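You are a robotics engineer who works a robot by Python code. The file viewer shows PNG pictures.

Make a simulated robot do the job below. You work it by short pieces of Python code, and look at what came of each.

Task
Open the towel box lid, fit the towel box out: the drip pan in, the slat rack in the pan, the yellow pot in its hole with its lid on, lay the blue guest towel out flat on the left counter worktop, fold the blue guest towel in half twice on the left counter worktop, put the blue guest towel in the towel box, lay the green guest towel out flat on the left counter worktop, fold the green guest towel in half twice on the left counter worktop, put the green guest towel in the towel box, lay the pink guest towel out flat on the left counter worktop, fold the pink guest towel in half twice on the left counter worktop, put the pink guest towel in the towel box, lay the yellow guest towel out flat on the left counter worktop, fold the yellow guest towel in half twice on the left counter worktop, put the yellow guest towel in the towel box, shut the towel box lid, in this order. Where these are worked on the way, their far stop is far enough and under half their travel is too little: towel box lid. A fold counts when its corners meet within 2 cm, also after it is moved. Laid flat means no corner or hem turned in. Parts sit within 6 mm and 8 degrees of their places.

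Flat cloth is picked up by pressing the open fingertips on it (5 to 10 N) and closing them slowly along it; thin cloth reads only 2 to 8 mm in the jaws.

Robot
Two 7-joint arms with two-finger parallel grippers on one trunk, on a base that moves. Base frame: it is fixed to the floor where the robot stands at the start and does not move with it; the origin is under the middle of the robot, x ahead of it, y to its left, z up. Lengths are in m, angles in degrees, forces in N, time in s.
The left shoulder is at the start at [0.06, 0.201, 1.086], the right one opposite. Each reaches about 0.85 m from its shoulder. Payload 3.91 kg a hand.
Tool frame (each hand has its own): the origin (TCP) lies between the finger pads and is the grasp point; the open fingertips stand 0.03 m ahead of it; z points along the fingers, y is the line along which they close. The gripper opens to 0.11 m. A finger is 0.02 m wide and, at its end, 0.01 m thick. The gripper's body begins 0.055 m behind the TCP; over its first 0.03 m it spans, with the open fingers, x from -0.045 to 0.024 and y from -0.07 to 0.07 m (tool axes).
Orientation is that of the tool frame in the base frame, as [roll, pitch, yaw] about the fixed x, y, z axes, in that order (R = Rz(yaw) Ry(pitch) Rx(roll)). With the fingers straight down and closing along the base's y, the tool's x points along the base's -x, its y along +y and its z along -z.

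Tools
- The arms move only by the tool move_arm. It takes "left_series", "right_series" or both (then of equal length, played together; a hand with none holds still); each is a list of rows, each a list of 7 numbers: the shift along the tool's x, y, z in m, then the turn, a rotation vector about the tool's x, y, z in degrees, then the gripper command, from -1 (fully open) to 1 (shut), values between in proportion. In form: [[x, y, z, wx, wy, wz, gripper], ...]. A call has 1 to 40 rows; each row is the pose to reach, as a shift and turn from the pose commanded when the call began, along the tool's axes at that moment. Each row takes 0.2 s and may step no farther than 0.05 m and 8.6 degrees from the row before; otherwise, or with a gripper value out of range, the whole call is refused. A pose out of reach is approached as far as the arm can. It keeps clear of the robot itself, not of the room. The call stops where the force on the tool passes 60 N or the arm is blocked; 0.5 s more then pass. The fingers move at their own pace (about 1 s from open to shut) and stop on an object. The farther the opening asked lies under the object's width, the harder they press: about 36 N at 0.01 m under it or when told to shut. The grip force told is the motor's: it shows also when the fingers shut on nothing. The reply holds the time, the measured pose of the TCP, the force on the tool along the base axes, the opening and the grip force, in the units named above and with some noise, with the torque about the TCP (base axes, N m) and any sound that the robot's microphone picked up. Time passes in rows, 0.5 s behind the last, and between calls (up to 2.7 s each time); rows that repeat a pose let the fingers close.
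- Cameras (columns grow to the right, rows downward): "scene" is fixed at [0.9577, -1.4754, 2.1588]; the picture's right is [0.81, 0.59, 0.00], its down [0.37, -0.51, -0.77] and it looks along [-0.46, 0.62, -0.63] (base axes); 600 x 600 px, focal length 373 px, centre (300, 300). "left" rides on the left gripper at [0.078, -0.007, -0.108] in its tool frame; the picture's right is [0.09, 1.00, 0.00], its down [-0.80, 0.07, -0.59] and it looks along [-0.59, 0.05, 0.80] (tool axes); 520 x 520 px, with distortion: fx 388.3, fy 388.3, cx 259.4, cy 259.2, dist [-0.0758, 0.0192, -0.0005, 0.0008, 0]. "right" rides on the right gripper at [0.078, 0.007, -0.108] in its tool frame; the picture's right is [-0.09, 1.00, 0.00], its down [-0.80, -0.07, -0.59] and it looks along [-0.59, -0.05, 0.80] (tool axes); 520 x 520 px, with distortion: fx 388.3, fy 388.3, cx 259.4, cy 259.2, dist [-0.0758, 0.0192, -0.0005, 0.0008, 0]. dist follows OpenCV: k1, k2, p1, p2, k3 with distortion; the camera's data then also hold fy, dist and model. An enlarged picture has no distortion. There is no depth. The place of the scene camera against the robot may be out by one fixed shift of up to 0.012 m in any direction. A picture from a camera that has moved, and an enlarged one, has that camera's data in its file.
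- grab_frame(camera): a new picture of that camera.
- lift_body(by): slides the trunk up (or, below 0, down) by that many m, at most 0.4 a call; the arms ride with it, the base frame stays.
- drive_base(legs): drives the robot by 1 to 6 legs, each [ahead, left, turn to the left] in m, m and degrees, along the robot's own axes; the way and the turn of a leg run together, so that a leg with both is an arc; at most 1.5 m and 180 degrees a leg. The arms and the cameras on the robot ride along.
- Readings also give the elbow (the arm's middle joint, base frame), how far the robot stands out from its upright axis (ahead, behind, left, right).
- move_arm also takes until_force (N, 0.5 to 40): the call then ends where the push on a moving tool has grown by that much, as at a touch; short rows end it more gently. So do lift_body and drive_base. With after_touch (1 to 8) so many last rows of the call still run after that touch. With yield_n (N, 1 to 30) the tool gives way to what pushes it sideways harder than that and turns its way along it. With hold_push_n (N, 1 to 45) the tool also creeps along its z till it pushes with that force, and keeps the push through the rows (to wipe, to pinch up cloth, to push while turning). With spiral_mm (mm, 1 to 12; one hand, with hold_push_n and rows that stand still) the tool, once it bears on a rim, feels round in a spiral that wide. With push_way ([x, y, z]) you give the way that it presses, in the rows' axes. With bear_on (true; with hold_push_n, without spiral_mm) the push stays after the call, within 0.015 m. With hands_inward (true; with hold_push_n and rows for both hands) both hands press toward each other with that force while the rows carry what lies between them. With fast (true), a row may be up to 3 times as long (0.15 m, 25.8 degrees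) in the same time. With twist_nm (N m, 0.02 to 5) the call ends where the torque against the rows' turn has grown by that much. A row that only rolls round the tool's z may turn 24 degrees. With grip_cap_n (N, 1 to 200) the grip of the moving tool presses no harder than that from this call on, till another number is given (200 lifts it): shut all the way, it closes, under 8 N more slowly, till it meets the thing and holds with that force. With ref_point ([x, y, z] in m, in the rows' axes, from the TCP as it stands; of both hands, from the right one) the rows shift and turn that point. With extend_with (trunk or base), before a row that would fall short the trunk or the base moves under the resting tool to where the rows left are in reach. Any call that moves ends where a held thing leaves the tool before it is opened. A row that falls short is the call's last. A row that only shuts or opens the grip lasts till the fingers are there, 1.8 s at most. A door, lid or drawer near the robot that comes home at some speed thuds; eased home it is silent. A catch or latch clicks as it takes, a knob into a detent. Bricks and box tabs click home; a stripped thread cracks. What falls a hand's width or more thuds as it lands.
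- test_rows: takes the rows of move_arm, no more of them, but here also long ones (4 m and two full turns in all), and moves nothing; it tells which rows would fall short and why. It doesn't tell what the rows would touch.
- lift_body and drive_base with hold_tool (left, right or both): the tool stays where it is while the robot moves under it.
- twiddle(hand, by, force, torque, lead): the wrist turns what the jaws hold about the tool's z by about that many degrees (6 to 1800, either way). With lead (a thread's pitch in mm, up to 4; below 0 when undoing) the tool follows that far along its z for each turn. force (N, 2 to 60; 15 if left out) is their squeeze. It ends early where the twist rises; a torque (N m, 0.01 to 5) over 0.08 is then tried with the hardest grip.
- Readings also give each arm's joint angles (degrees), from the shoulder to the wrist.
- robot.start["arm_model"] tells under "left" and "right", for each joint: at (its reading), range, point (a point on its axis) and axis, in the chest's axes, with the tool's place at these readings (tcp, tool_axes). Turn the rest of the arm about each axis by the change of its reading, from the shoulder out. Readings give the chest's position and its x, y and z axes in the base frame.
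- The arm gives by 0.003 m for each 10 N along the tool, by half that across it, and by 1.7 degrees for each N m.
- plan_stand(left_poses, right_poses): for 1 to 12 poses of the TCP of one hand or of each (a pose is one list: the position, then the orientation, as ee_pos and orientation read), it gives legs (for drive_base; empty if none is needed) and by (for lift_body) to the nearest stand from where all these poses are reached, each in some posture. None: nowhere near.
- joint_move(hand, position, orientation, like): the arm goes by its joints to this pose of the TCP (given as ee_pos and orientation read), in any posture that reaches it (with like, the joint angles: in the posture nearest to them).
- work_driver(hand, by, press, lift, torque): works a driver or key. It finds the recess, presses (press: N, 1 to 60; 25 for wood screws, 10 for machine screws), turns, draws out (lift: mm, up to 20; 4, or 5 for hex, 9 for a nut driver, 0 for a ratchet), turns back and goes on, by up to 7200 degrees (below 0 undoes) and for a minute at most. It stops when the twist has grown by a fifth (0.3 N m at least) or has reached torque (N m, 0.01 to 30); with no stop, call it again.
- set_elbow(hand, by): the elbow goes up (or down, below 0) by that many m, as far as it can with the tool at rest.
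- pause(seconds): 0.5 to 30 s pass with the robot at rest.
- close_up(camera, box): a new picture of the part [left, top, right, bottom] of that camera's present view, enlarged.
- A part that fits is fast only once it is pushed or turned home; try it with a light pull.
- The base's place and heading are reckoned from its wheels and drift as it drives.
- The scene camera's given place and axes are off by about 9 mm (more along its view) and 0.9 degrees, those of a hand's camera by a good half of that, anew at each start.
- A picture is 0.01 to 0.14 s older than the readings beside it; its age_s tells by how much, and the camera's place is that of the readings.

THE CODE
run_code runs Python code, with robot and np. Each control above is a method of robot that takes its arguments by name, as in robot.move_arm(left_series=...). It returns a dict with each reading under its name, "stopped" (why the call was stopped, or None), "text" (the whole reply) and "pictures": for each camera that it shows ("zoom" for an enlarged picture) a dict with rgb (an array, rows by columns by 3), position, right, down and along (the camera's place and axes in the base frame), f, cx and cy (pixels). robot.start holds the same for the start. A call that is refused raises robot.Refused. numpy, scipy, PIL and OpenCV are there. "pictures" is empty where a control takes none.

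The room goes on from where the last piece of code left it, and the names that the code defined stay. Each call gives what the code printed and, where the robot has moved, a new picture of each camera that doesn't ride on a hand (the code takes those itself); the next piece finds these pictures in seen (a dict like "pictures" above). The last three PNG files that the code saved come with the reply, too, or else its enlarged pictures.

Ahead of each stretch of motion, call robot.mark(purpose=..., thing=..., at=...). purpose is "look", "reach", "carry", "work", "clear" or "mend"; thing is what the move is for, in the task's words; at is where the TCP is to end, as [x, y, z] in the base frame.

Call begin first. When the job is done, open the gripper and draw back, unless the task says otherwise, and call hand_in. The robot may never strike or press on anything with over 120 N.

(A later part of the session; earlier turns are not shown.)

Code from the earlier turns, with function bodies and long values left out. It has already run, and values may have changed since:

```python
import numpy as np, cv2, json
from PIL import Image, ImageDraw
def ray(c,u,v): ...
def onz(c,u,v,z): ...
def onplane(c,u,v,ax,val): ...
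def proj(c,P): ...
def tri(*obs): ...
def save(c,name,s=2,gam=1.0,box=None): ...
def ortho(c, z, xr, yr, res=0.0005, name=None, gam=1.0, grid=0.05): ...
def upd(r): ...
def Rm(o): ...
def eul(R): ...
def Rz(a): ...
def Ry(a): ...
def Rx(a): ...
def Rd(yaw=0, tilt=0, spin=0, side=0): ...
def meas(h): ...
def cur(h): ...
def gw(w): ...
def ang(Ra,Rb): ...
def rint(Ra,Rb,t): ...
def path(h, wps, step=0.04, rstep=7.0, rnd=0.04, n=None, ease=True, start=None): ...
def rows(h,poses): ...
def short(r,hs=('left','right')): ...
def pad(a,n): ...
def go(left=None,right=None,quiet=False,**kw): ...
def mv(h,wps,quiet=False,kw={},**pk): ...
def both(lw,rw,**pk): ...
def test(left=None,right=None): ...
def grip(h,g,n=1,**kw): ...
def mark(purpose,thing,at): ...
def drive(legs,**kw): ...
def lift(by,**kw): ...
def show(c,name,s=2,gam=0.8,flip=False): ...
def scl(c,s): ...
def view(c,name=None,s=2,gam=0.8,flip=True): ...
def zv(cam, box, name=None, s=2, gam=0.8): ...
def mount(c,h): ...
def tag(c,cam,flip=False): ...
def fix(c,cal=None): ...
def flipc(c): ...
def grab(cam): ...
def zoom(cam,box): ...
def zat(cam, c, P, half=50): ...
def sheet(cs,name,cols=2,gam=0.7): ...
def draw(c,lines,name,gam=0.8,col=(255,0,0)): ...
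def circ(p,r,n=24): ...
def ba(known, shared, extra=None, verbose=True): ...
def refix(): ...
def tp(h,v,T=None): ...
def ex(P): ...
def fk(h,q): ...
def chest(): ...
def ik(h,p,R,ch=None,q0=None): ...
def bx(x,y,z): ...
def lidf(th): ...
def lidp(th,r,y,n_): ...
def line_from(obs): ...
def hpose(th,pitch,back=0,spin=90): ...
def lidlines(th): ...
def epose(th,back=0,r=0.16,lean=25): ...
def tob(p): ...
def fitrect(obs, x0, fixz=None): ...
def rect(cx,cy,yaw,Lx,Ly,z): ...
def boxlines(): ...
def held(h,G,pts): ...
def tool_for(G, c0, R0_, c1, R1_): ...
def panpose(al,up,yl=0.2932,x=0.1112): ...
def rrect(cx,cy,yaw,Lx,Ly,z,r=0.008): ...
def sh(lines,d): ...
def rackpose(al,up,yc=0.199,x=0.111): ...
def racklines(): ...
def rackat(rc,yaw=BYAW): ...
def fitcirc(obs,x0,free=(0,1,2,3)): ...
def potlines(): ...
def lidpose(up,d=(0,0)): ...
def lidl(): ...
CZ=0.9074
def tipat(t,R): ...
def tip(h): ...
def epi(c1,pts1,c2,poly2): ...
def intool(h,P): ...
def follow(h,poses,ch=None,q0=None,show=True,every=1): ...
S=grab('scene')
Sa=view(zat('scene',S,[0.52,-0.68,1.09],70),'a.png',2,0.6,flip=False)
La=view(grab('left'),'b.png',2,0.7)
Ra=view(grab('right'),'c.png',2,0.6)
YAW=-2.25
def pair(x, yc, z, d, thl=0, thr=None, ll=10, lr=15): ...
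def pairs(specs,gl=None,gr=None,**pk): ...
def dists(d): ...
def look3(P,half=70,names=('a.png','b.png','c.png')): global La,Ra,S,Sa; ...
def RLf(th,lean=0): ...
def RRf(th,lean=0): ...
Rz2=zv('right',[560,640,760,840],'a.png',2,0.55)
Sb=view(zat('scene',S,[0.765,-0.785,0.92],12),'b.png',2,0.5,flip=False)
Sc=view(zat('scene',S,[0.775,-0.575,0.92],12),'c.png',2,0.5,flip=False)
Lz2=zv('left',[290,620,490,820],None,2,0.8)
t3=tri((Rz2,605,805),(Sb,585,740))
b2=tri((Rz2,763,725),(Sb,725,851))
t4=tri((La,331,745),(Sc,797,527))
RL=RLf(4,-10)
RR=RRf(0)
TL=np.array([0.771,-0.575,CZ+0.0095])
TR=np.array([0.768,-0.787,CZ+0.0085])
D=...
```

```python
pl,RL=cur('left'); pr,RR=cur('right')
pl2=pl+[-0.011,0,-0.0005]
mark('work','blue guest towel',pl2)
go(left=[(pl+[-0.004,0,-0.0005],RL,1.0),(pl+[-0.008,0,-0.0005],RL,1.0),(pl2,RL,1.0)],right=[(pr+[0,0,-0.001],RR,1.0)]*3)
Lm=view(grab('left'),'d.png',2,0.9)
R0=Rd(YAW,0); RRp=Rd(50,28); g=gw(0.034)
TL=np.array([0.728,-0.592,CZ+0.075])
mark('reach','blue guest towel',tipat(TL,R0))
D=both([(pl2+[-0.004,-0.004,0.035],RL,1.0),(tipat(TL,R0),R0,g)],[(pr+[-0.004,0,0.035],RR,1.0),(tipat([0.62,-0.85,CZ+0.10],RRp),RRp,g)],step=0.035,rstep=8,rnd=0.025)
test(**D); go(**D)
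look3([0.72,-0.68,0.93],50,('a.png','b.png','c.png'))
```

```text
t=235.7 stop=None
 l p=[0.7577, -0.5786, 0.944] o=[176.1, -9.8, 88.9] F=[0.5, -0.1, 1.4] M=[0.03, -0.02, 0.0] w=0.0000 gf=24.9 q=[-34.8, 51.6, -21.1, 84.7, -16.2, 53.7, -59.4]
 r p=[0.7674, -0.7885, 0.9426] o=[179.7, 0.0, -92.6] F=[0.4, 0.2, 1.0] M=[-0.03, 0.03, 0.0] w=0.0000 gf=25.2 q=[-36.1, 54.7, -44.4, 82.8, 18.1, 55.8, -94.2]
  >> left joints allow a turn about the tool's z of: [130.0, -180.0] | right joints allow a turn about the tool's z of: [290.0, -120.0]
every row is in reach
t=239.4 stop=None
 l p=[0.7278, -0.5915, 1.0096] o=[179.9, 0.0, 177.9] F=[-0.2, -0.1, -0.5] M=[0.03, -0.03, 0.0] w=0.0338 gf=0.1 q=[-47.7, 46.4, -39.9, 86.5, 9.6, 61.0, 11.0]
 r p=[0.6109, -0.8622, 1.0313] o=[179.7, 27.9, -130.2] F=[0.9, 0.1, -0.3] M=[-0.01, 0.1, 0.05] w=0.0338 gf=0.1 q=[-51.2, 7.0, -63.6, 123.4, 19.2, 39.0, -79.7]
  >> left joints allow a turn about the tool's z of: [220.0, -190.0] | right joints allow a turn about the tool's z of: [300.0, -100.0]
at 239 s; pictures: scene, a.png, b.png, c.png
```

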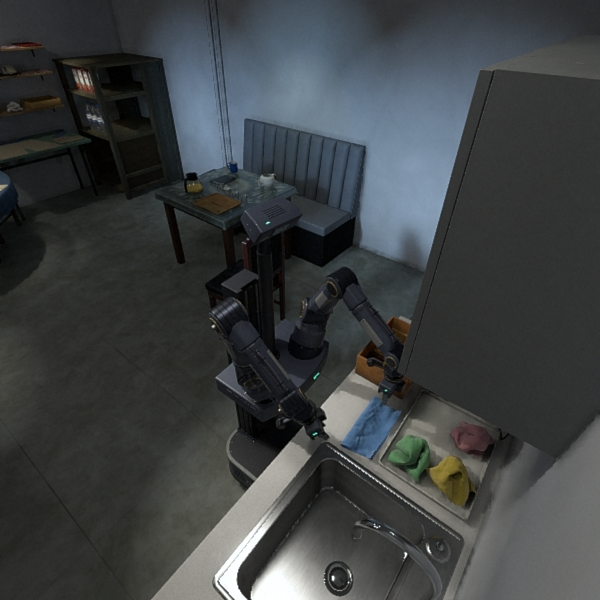

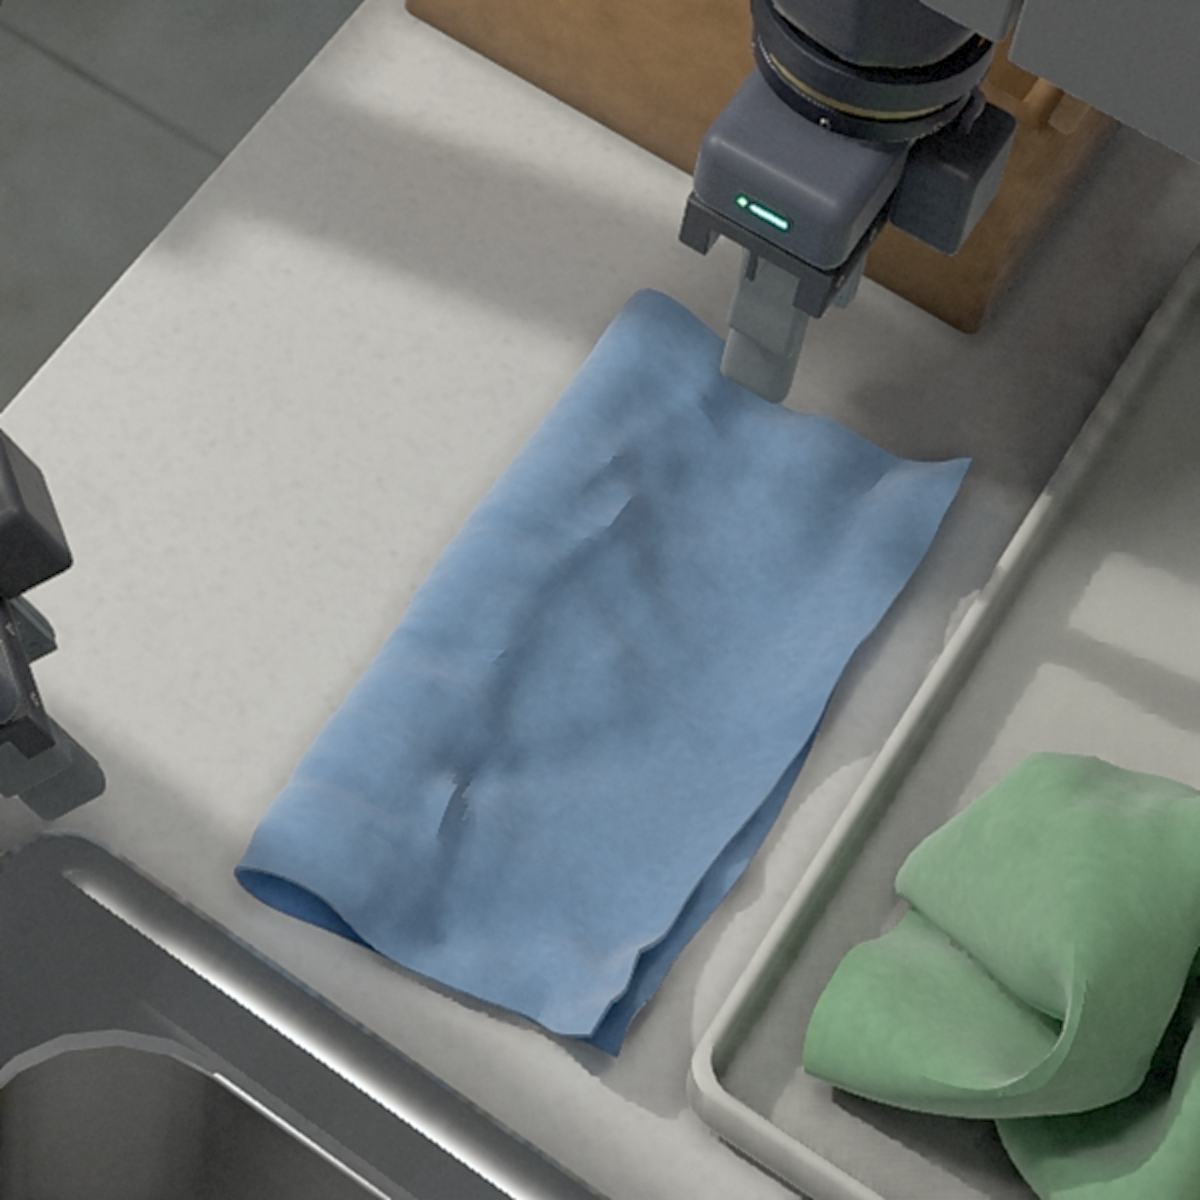

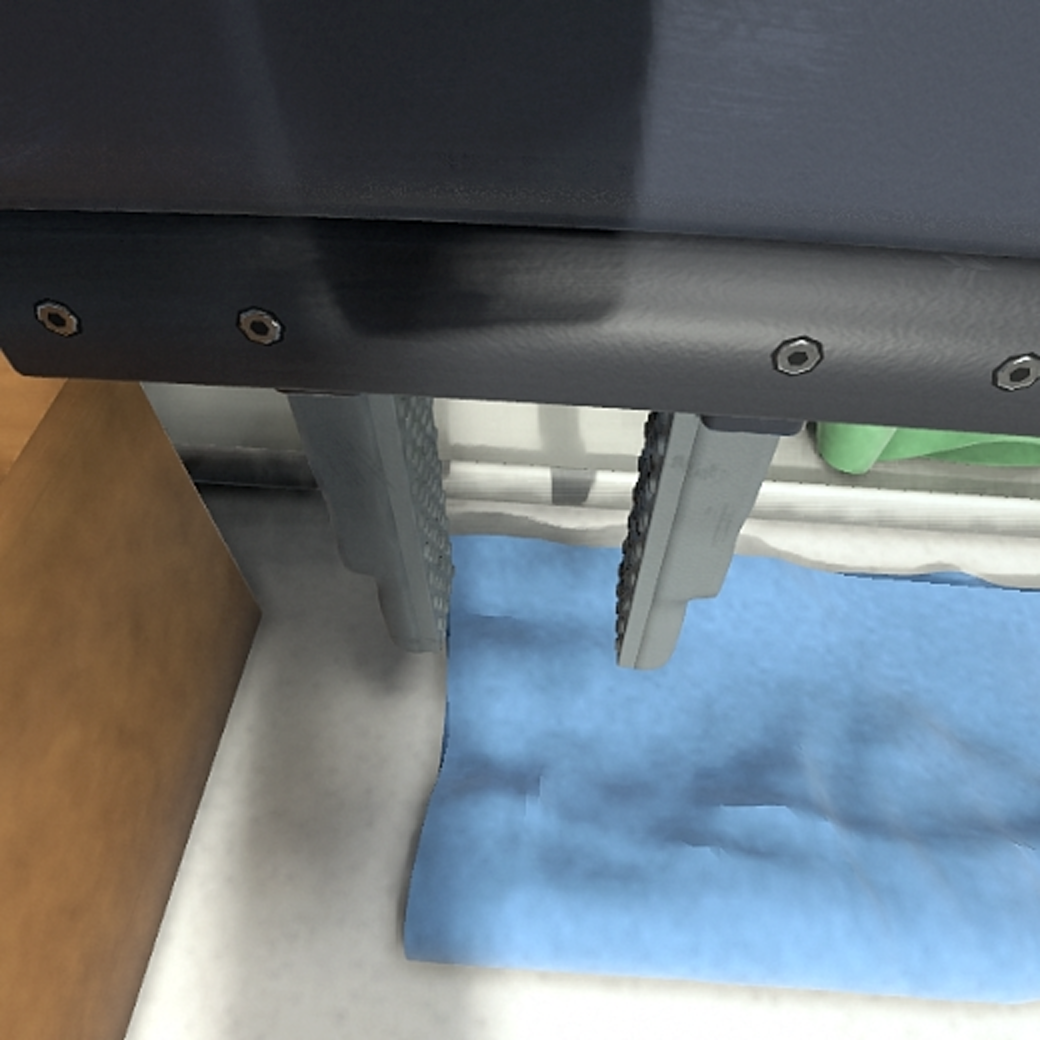

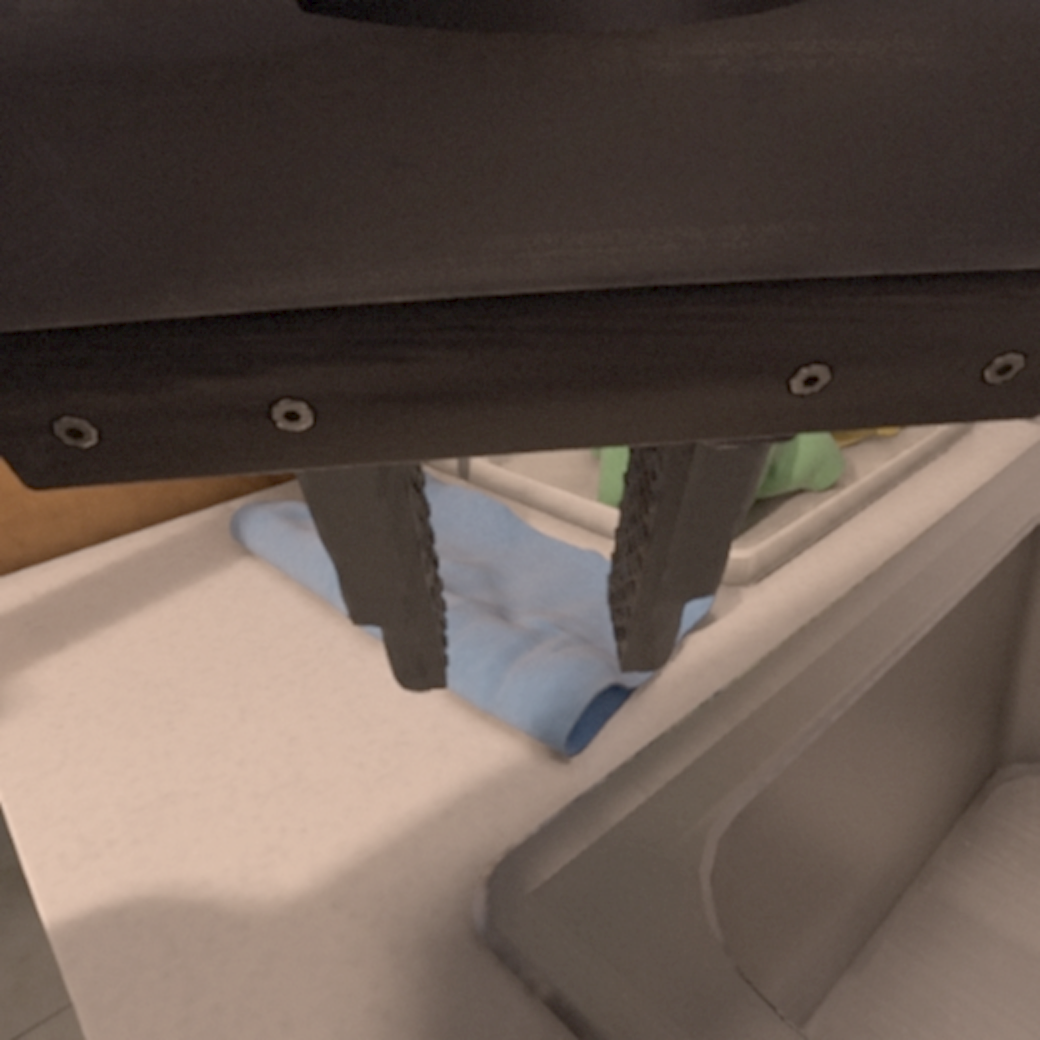

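```python
Image.open('d.png').crop((300,540,700,760)).resize((1200,660),Image.BICUBIC).save('a.png')
ortho(Sa,CZ+0.010,(0.62,0.84),(-0.85,-0.52),res=0.0003,name='b.png',gam=0.7)
ortho(La,CZ+0.010,(0.62,0.84),(-0.85,-0.52),res=0.0003,name='c.png',gam=1.1)
```

```text
at 239 s; pictures: a.png, b.png, c.png
```

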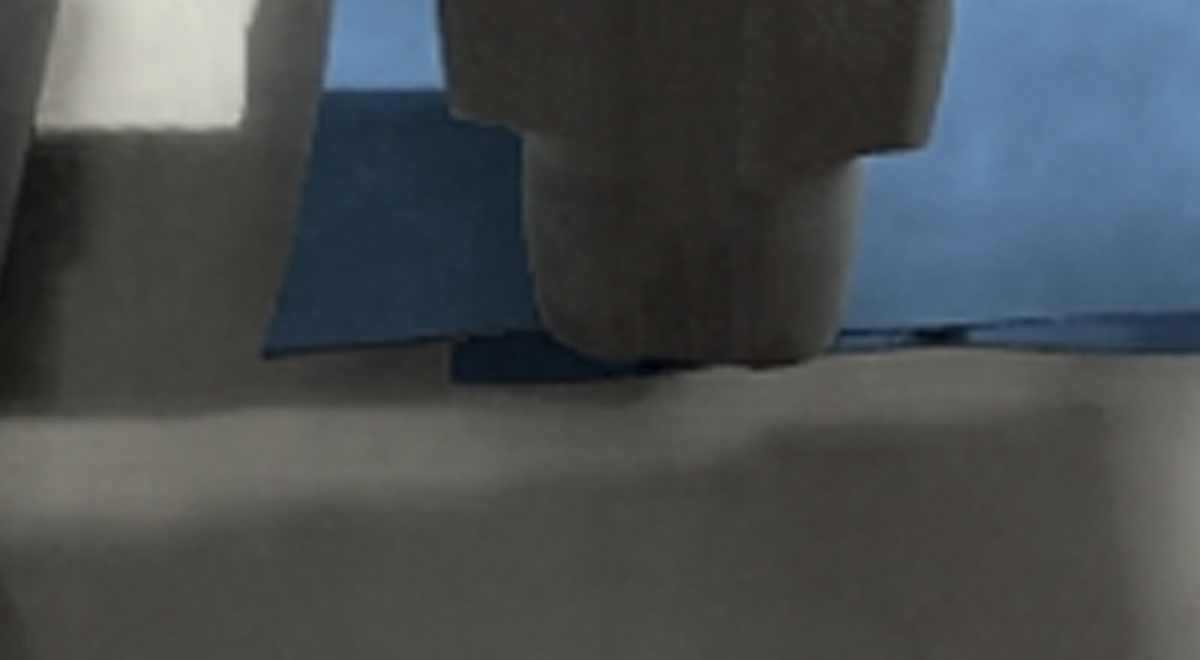

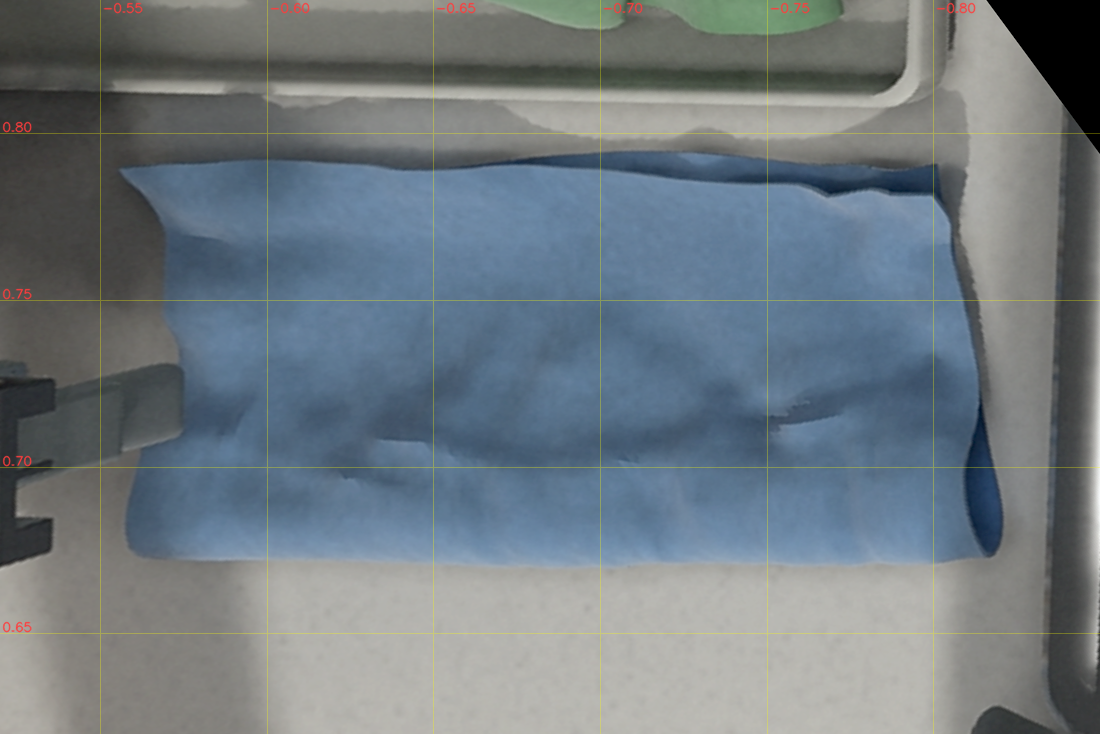

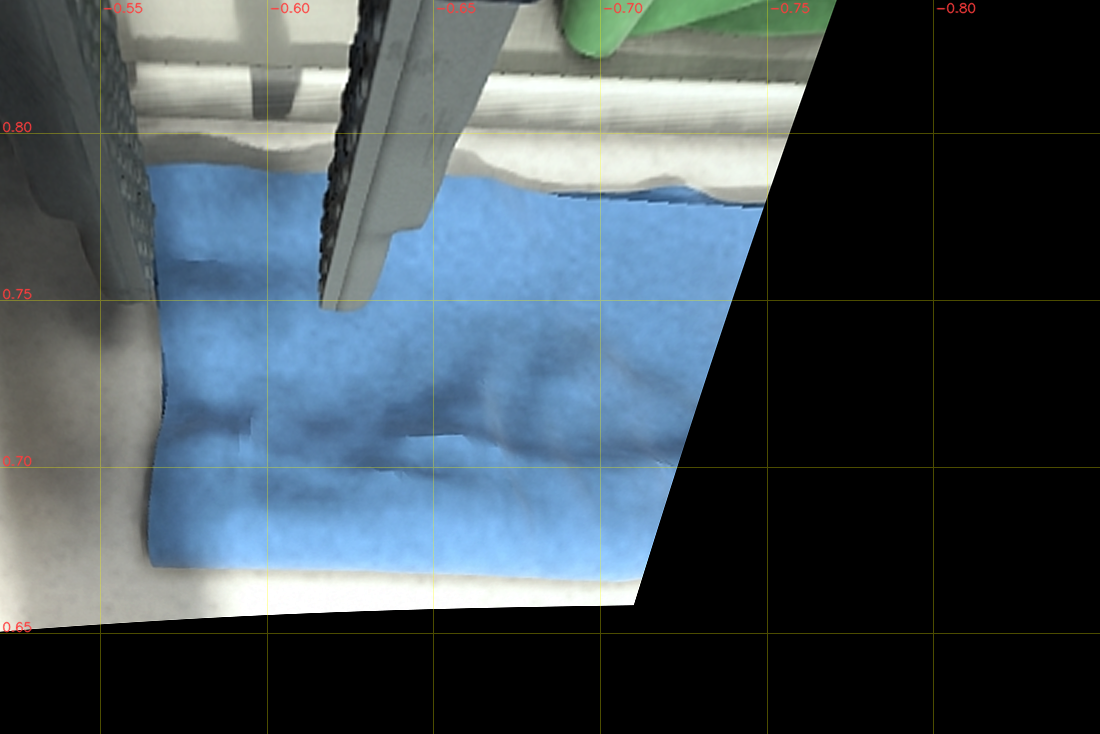

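```python
R0=Rd(YAW,0); g=gw(0.031)
TL=np.array([0.738,-0.5885,CZ+0.0065])
mark('reach','blue guest towel',tipat(TL,R0))
P=path('left',[(tipat(TL+[0,0,0.02],R0),R0,g),(tipat(TL,R0),R0,g)],step=0.02,rnd=0.01)
go(left=P); pl=P[-1][0]
go(left=[(pl,R0,g),(pl,R0,gw(0.016)),(pl,R0,1.0)],hold_push_n=6)
look3([0.72,-0.68,0.93],50)
```

```text
t=240.8 stop=None
 l p=[0.7374, -0.5877, 0.9425] o=[179.8, 0.0, 177.9] F=[-0.2, -0.2, 3.6] M=[0.07, -0.02, 0.0] w=0.0310 gf=0.0 q=[-42.4, 52.9, -36.7, 88.0, 11.6, 52.2, 8.8]
  >> left joints allow a turn about the tool's z of: [220.0, -200.0]
t=242.7 stop=None
 l p=[0.7381, -0.5881, 0.9425] o=[179.6, -0.1, 177.9] F=[-0.3, 1.2, 5.3] M=[0.05, 0.0, 0.0] w=0.0018 gf=20.9 q=[-42.5, 53.1, -36.7, 87.7, 11.5, 52.4, 9.0]
  >> left joints allow a turn about the tool's z of: [220.0, -200.0]
at 243 s; pictures: scene, a.png, b.png, c.png
```

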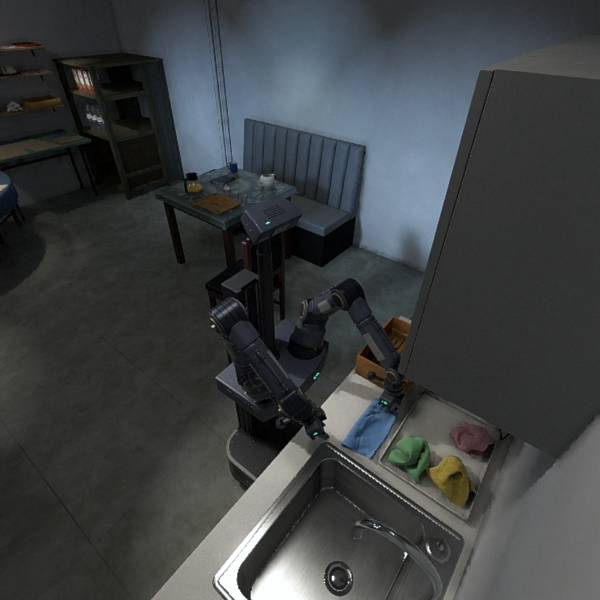

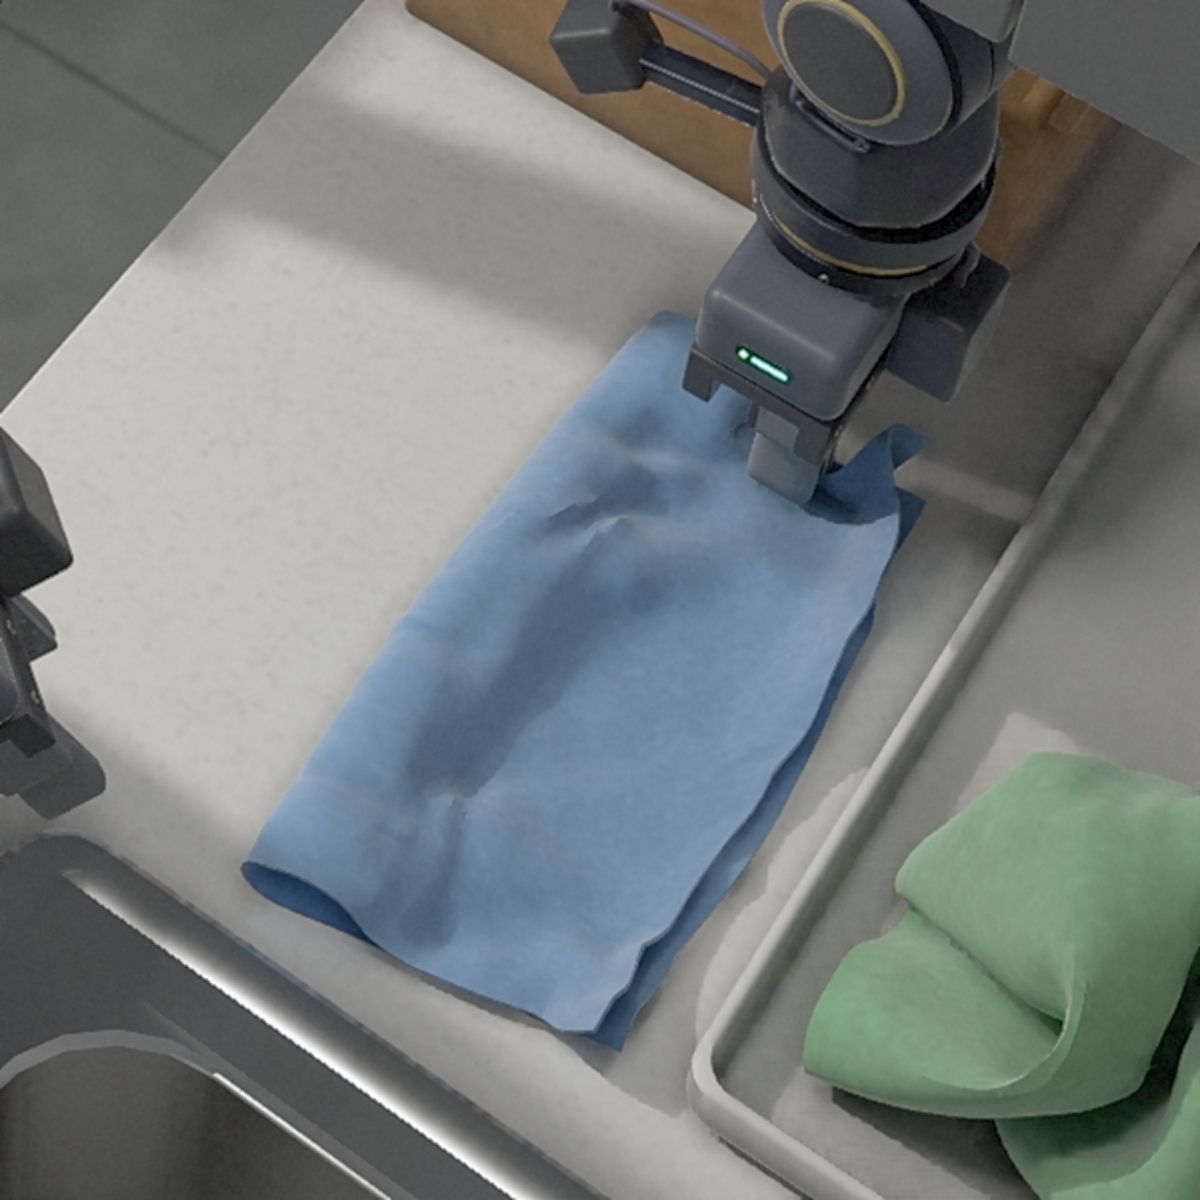

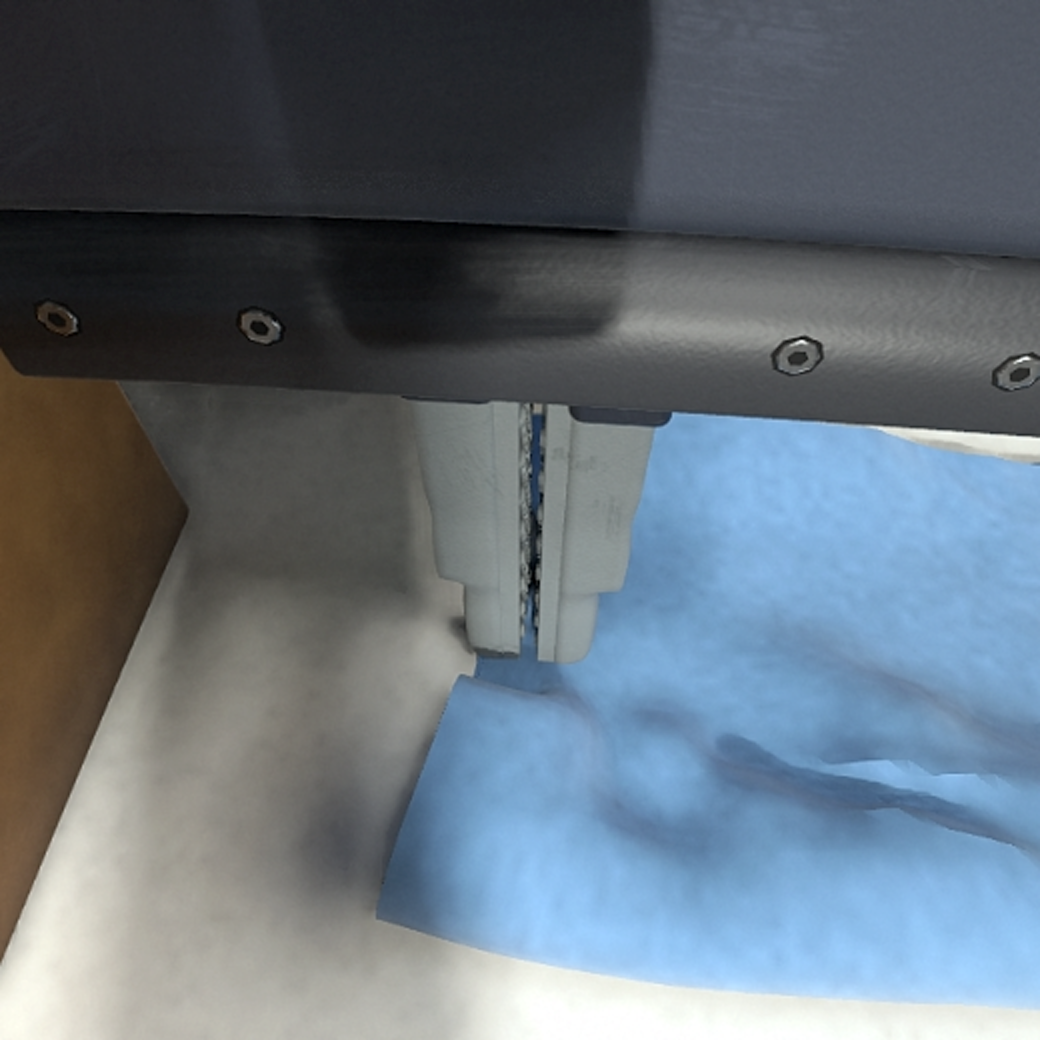

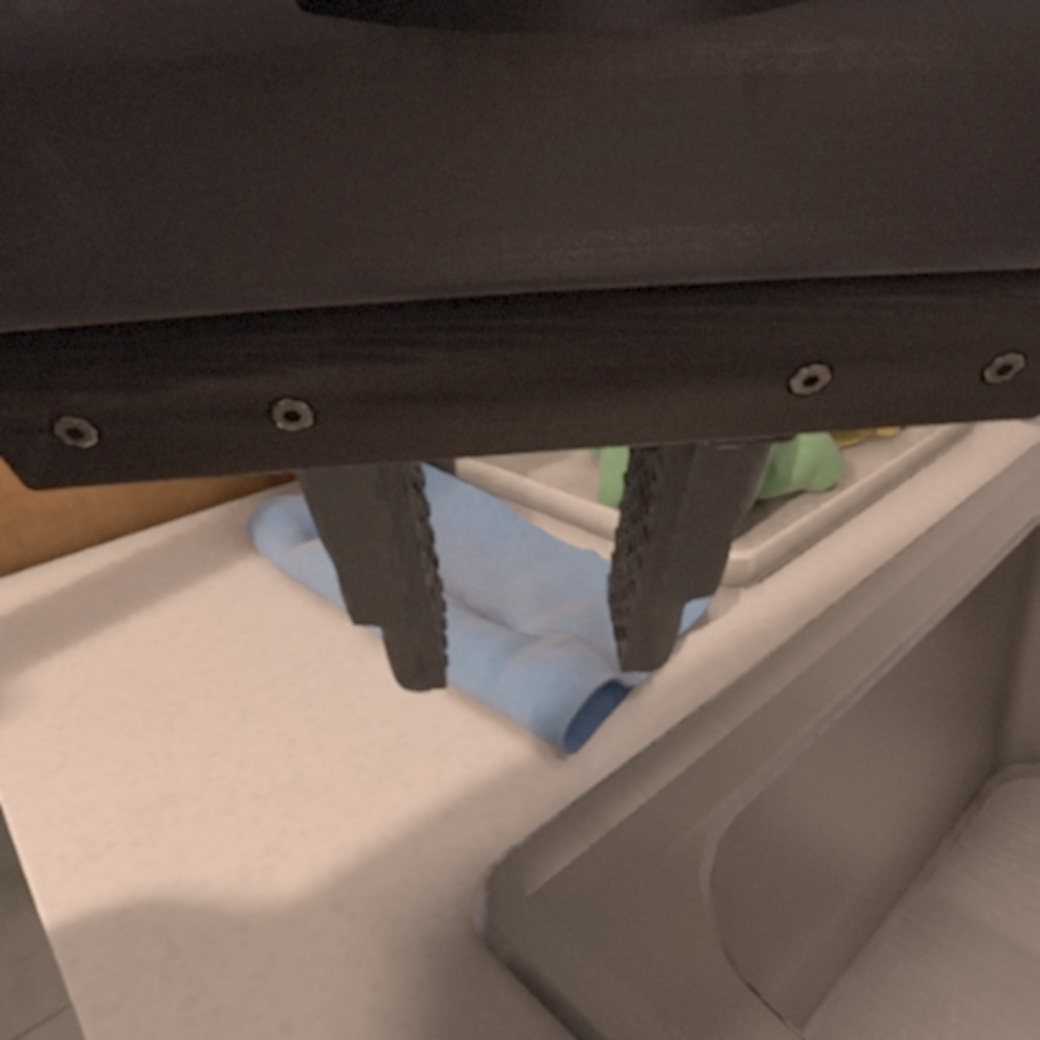

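```python
Lz2=zv('left',[400,520,660,780],'a.png',2,0.9)
Sc=view(zat('scene',S,[0.755,-0.585,0.92],12),'b.png',2,0.5,flip=False)
```

```text
at 243 s; pictures: a.png, b.png
```

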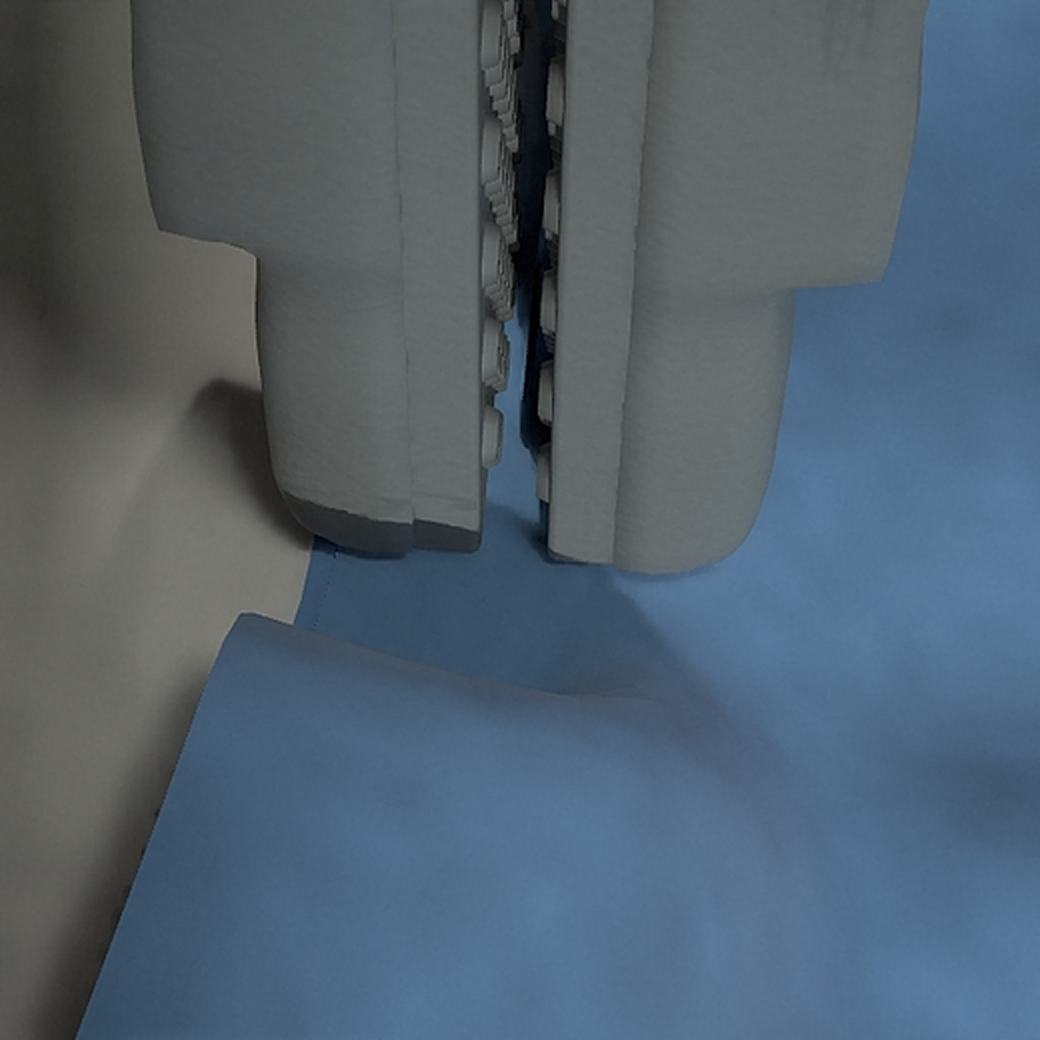

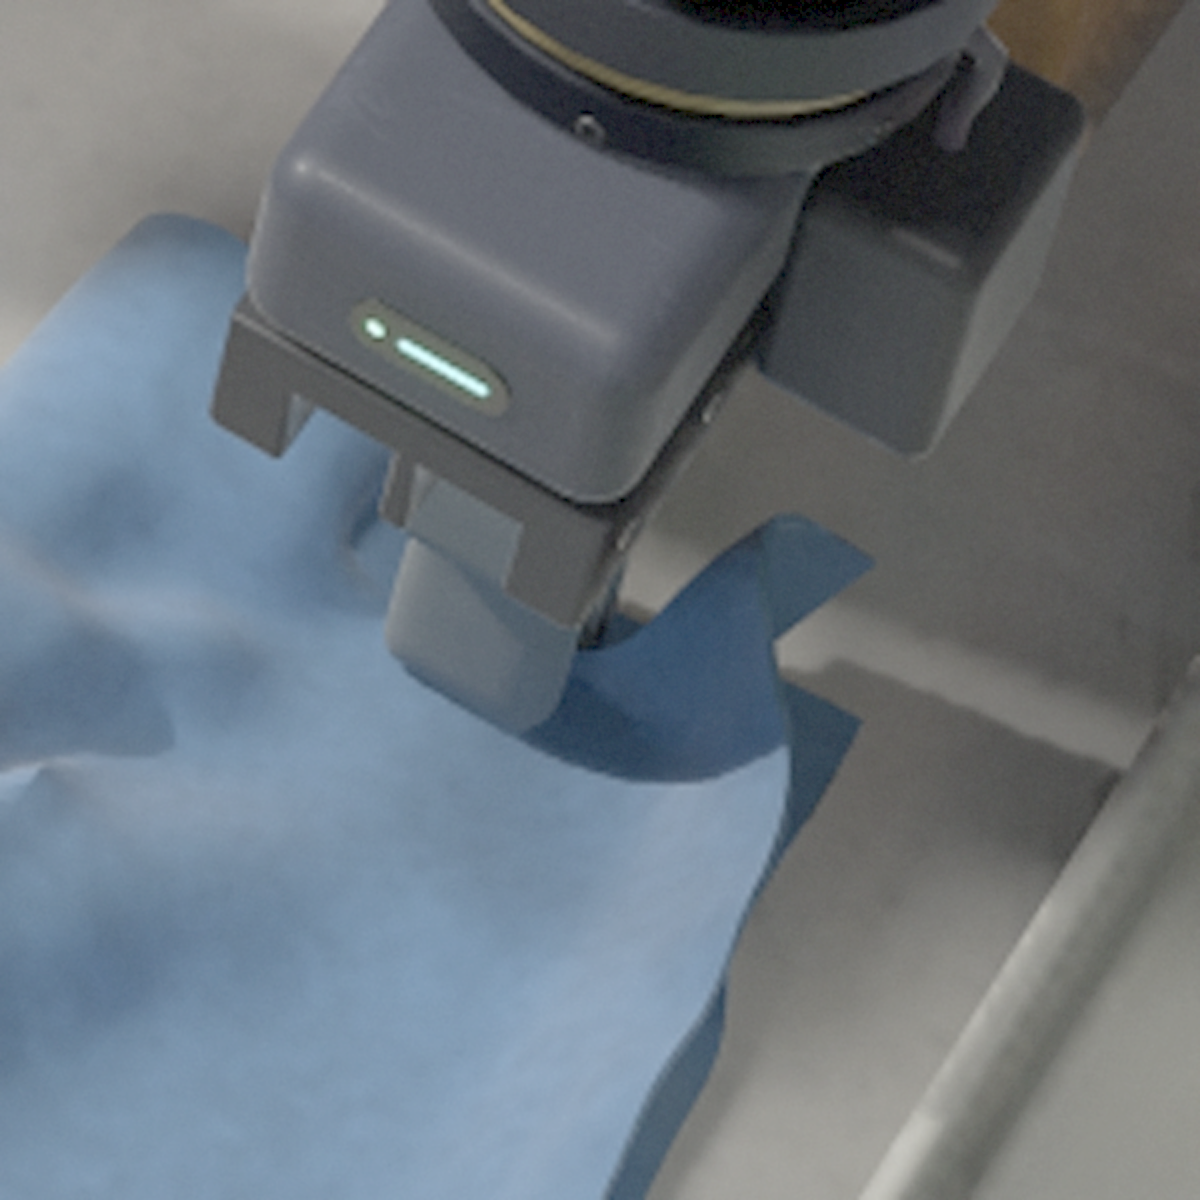

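```python
tl=tip('left'); T=tl+[0,-0.012,0.032]
mark('work','blue guest towel',tipat(T,R0))
go(left=path('left',[(tipat(T,R0),R0,1.0)],step=0.012))
look3([0.73,-0.60,0.93],25)
```

```text
t=244.0 stop=None
 l p=[0.7374, -0.5991, 0.9725] o=[180.0, 0.1, 177.9] F=[-0.2, 0.2, -0.4] M=[-0.01, -0.02, -0.01] w=0.0018 gf=20.4 q=[-44.7, 50.8, -37.3, 86.0, 10.6, 56.5, 10.9]
  >> left joints allow a turn about the tool's z of: [220.0, -190.0]
at 244 s; pictures: scene, a.png, b.png, c.png
```

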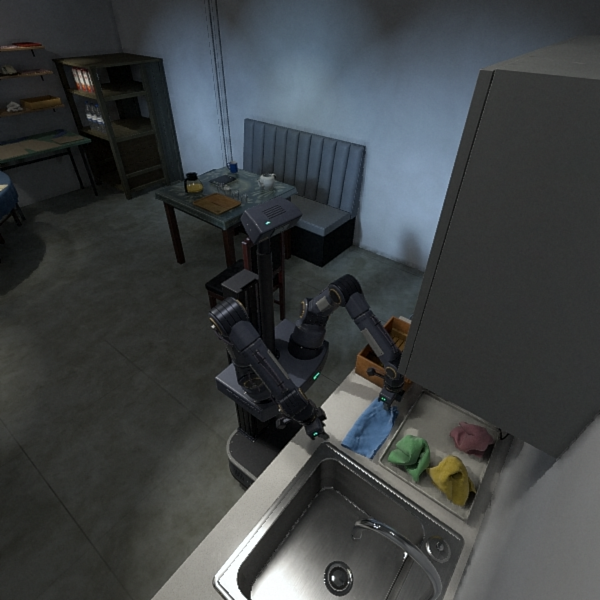

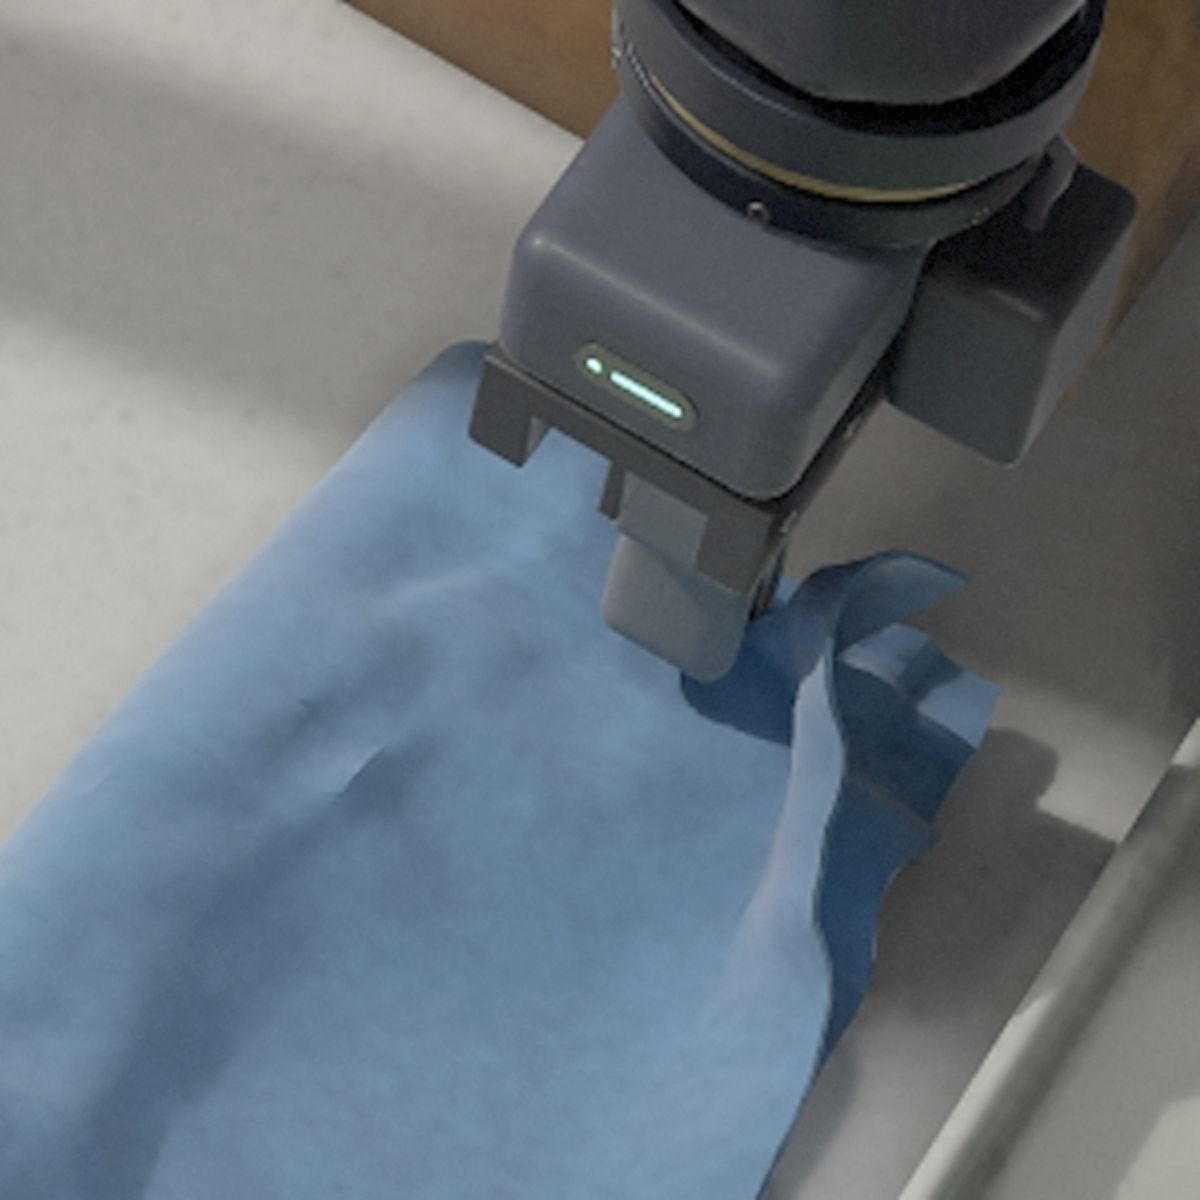

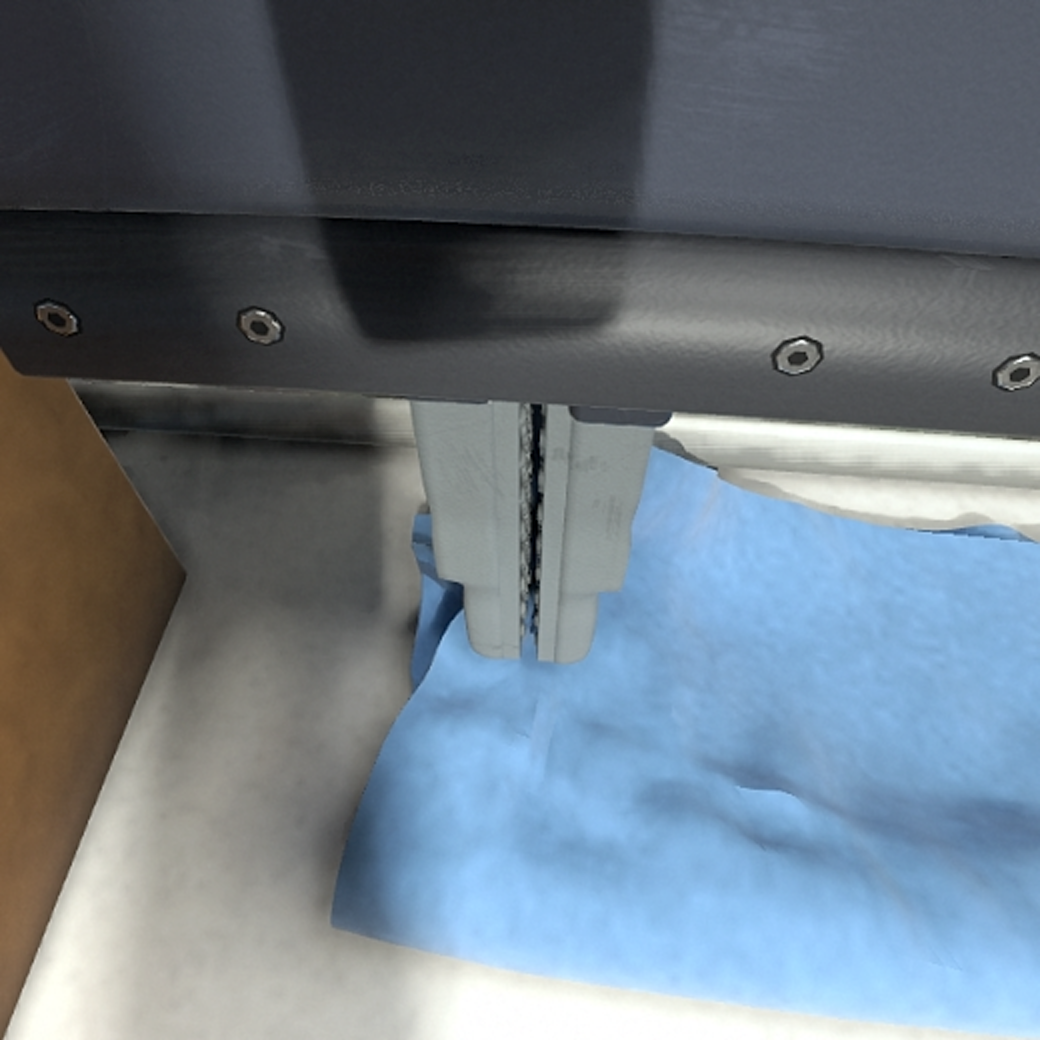

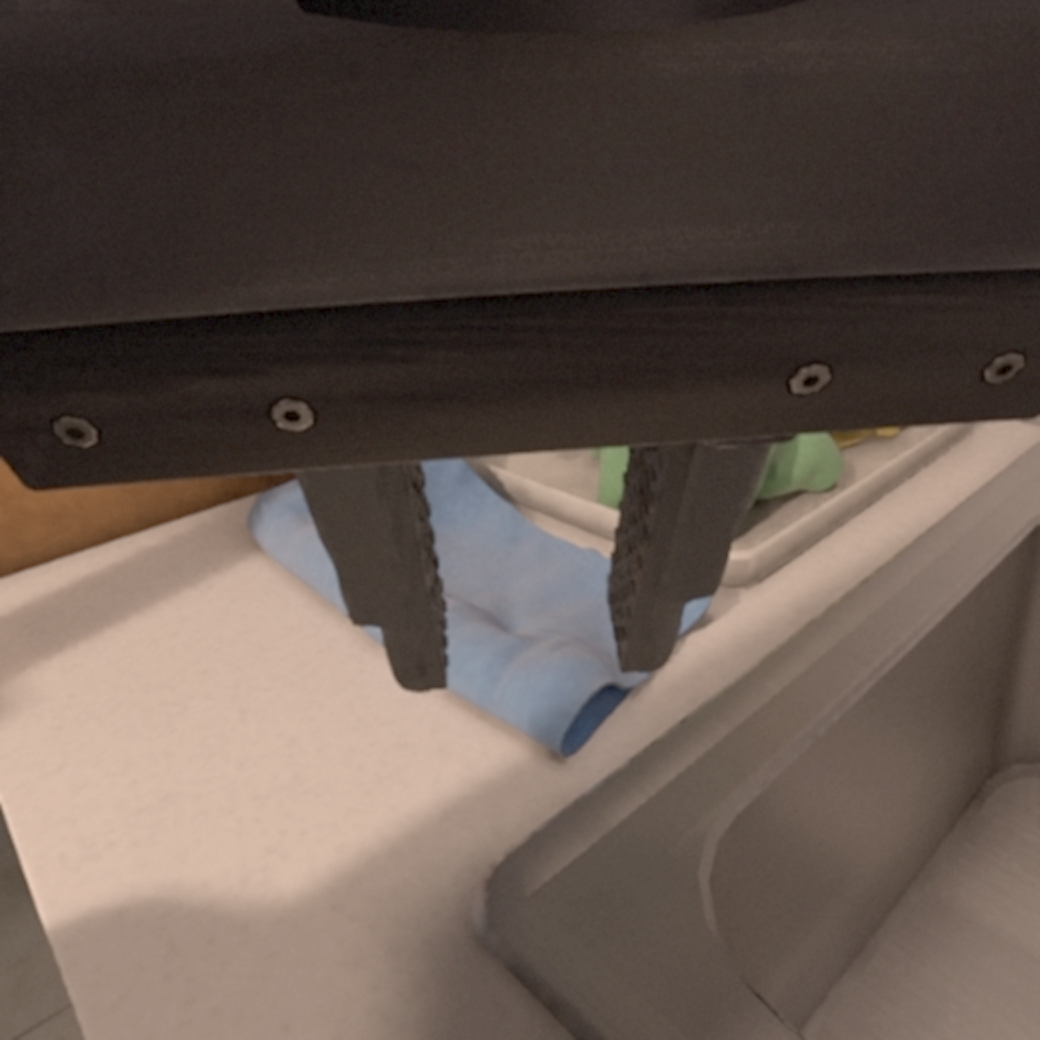

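```python
g=gw(0.046)
T0=np.array([0.7385,-0.577,CZ+0.012]); T1=np.array([0.746,-0.592,CZ+0.04])
mark('mend','blue guest towel',tipat(T1,R0))
P=path('left',[(tipat(T0,R0),R0,1.0)],step=0.015)
P+=[(P[-1][0],R0,gw(0.02))]
P+=path('left',[(tipat(T0+[0,0,0.015],R0),R0,gw(0.03)),(tipat(T1,R0),R0,g)],step=0.015,start=P[-1])
go(left=P)
look3([0.73,-0.60,0.93],25)
```

```text
t=246.7 stop=None
 l p=[0.745, -0.5916, 0.9749] o=[-179.9, 0.0, 177.9] F=[-0.3, 0.2, -0.5] M=[-0.02, -0.05, 0.0] w=0.0461 gf=0.1 q=[-43.1, 50.6, -36.9, 84.7, 10.1, 57.4, 10.1]
  >> left joints allow a turn about the tool's z of: [220.0, -190.0]
at 247 s; pictures: scene, a.png, b.png, c.png
```

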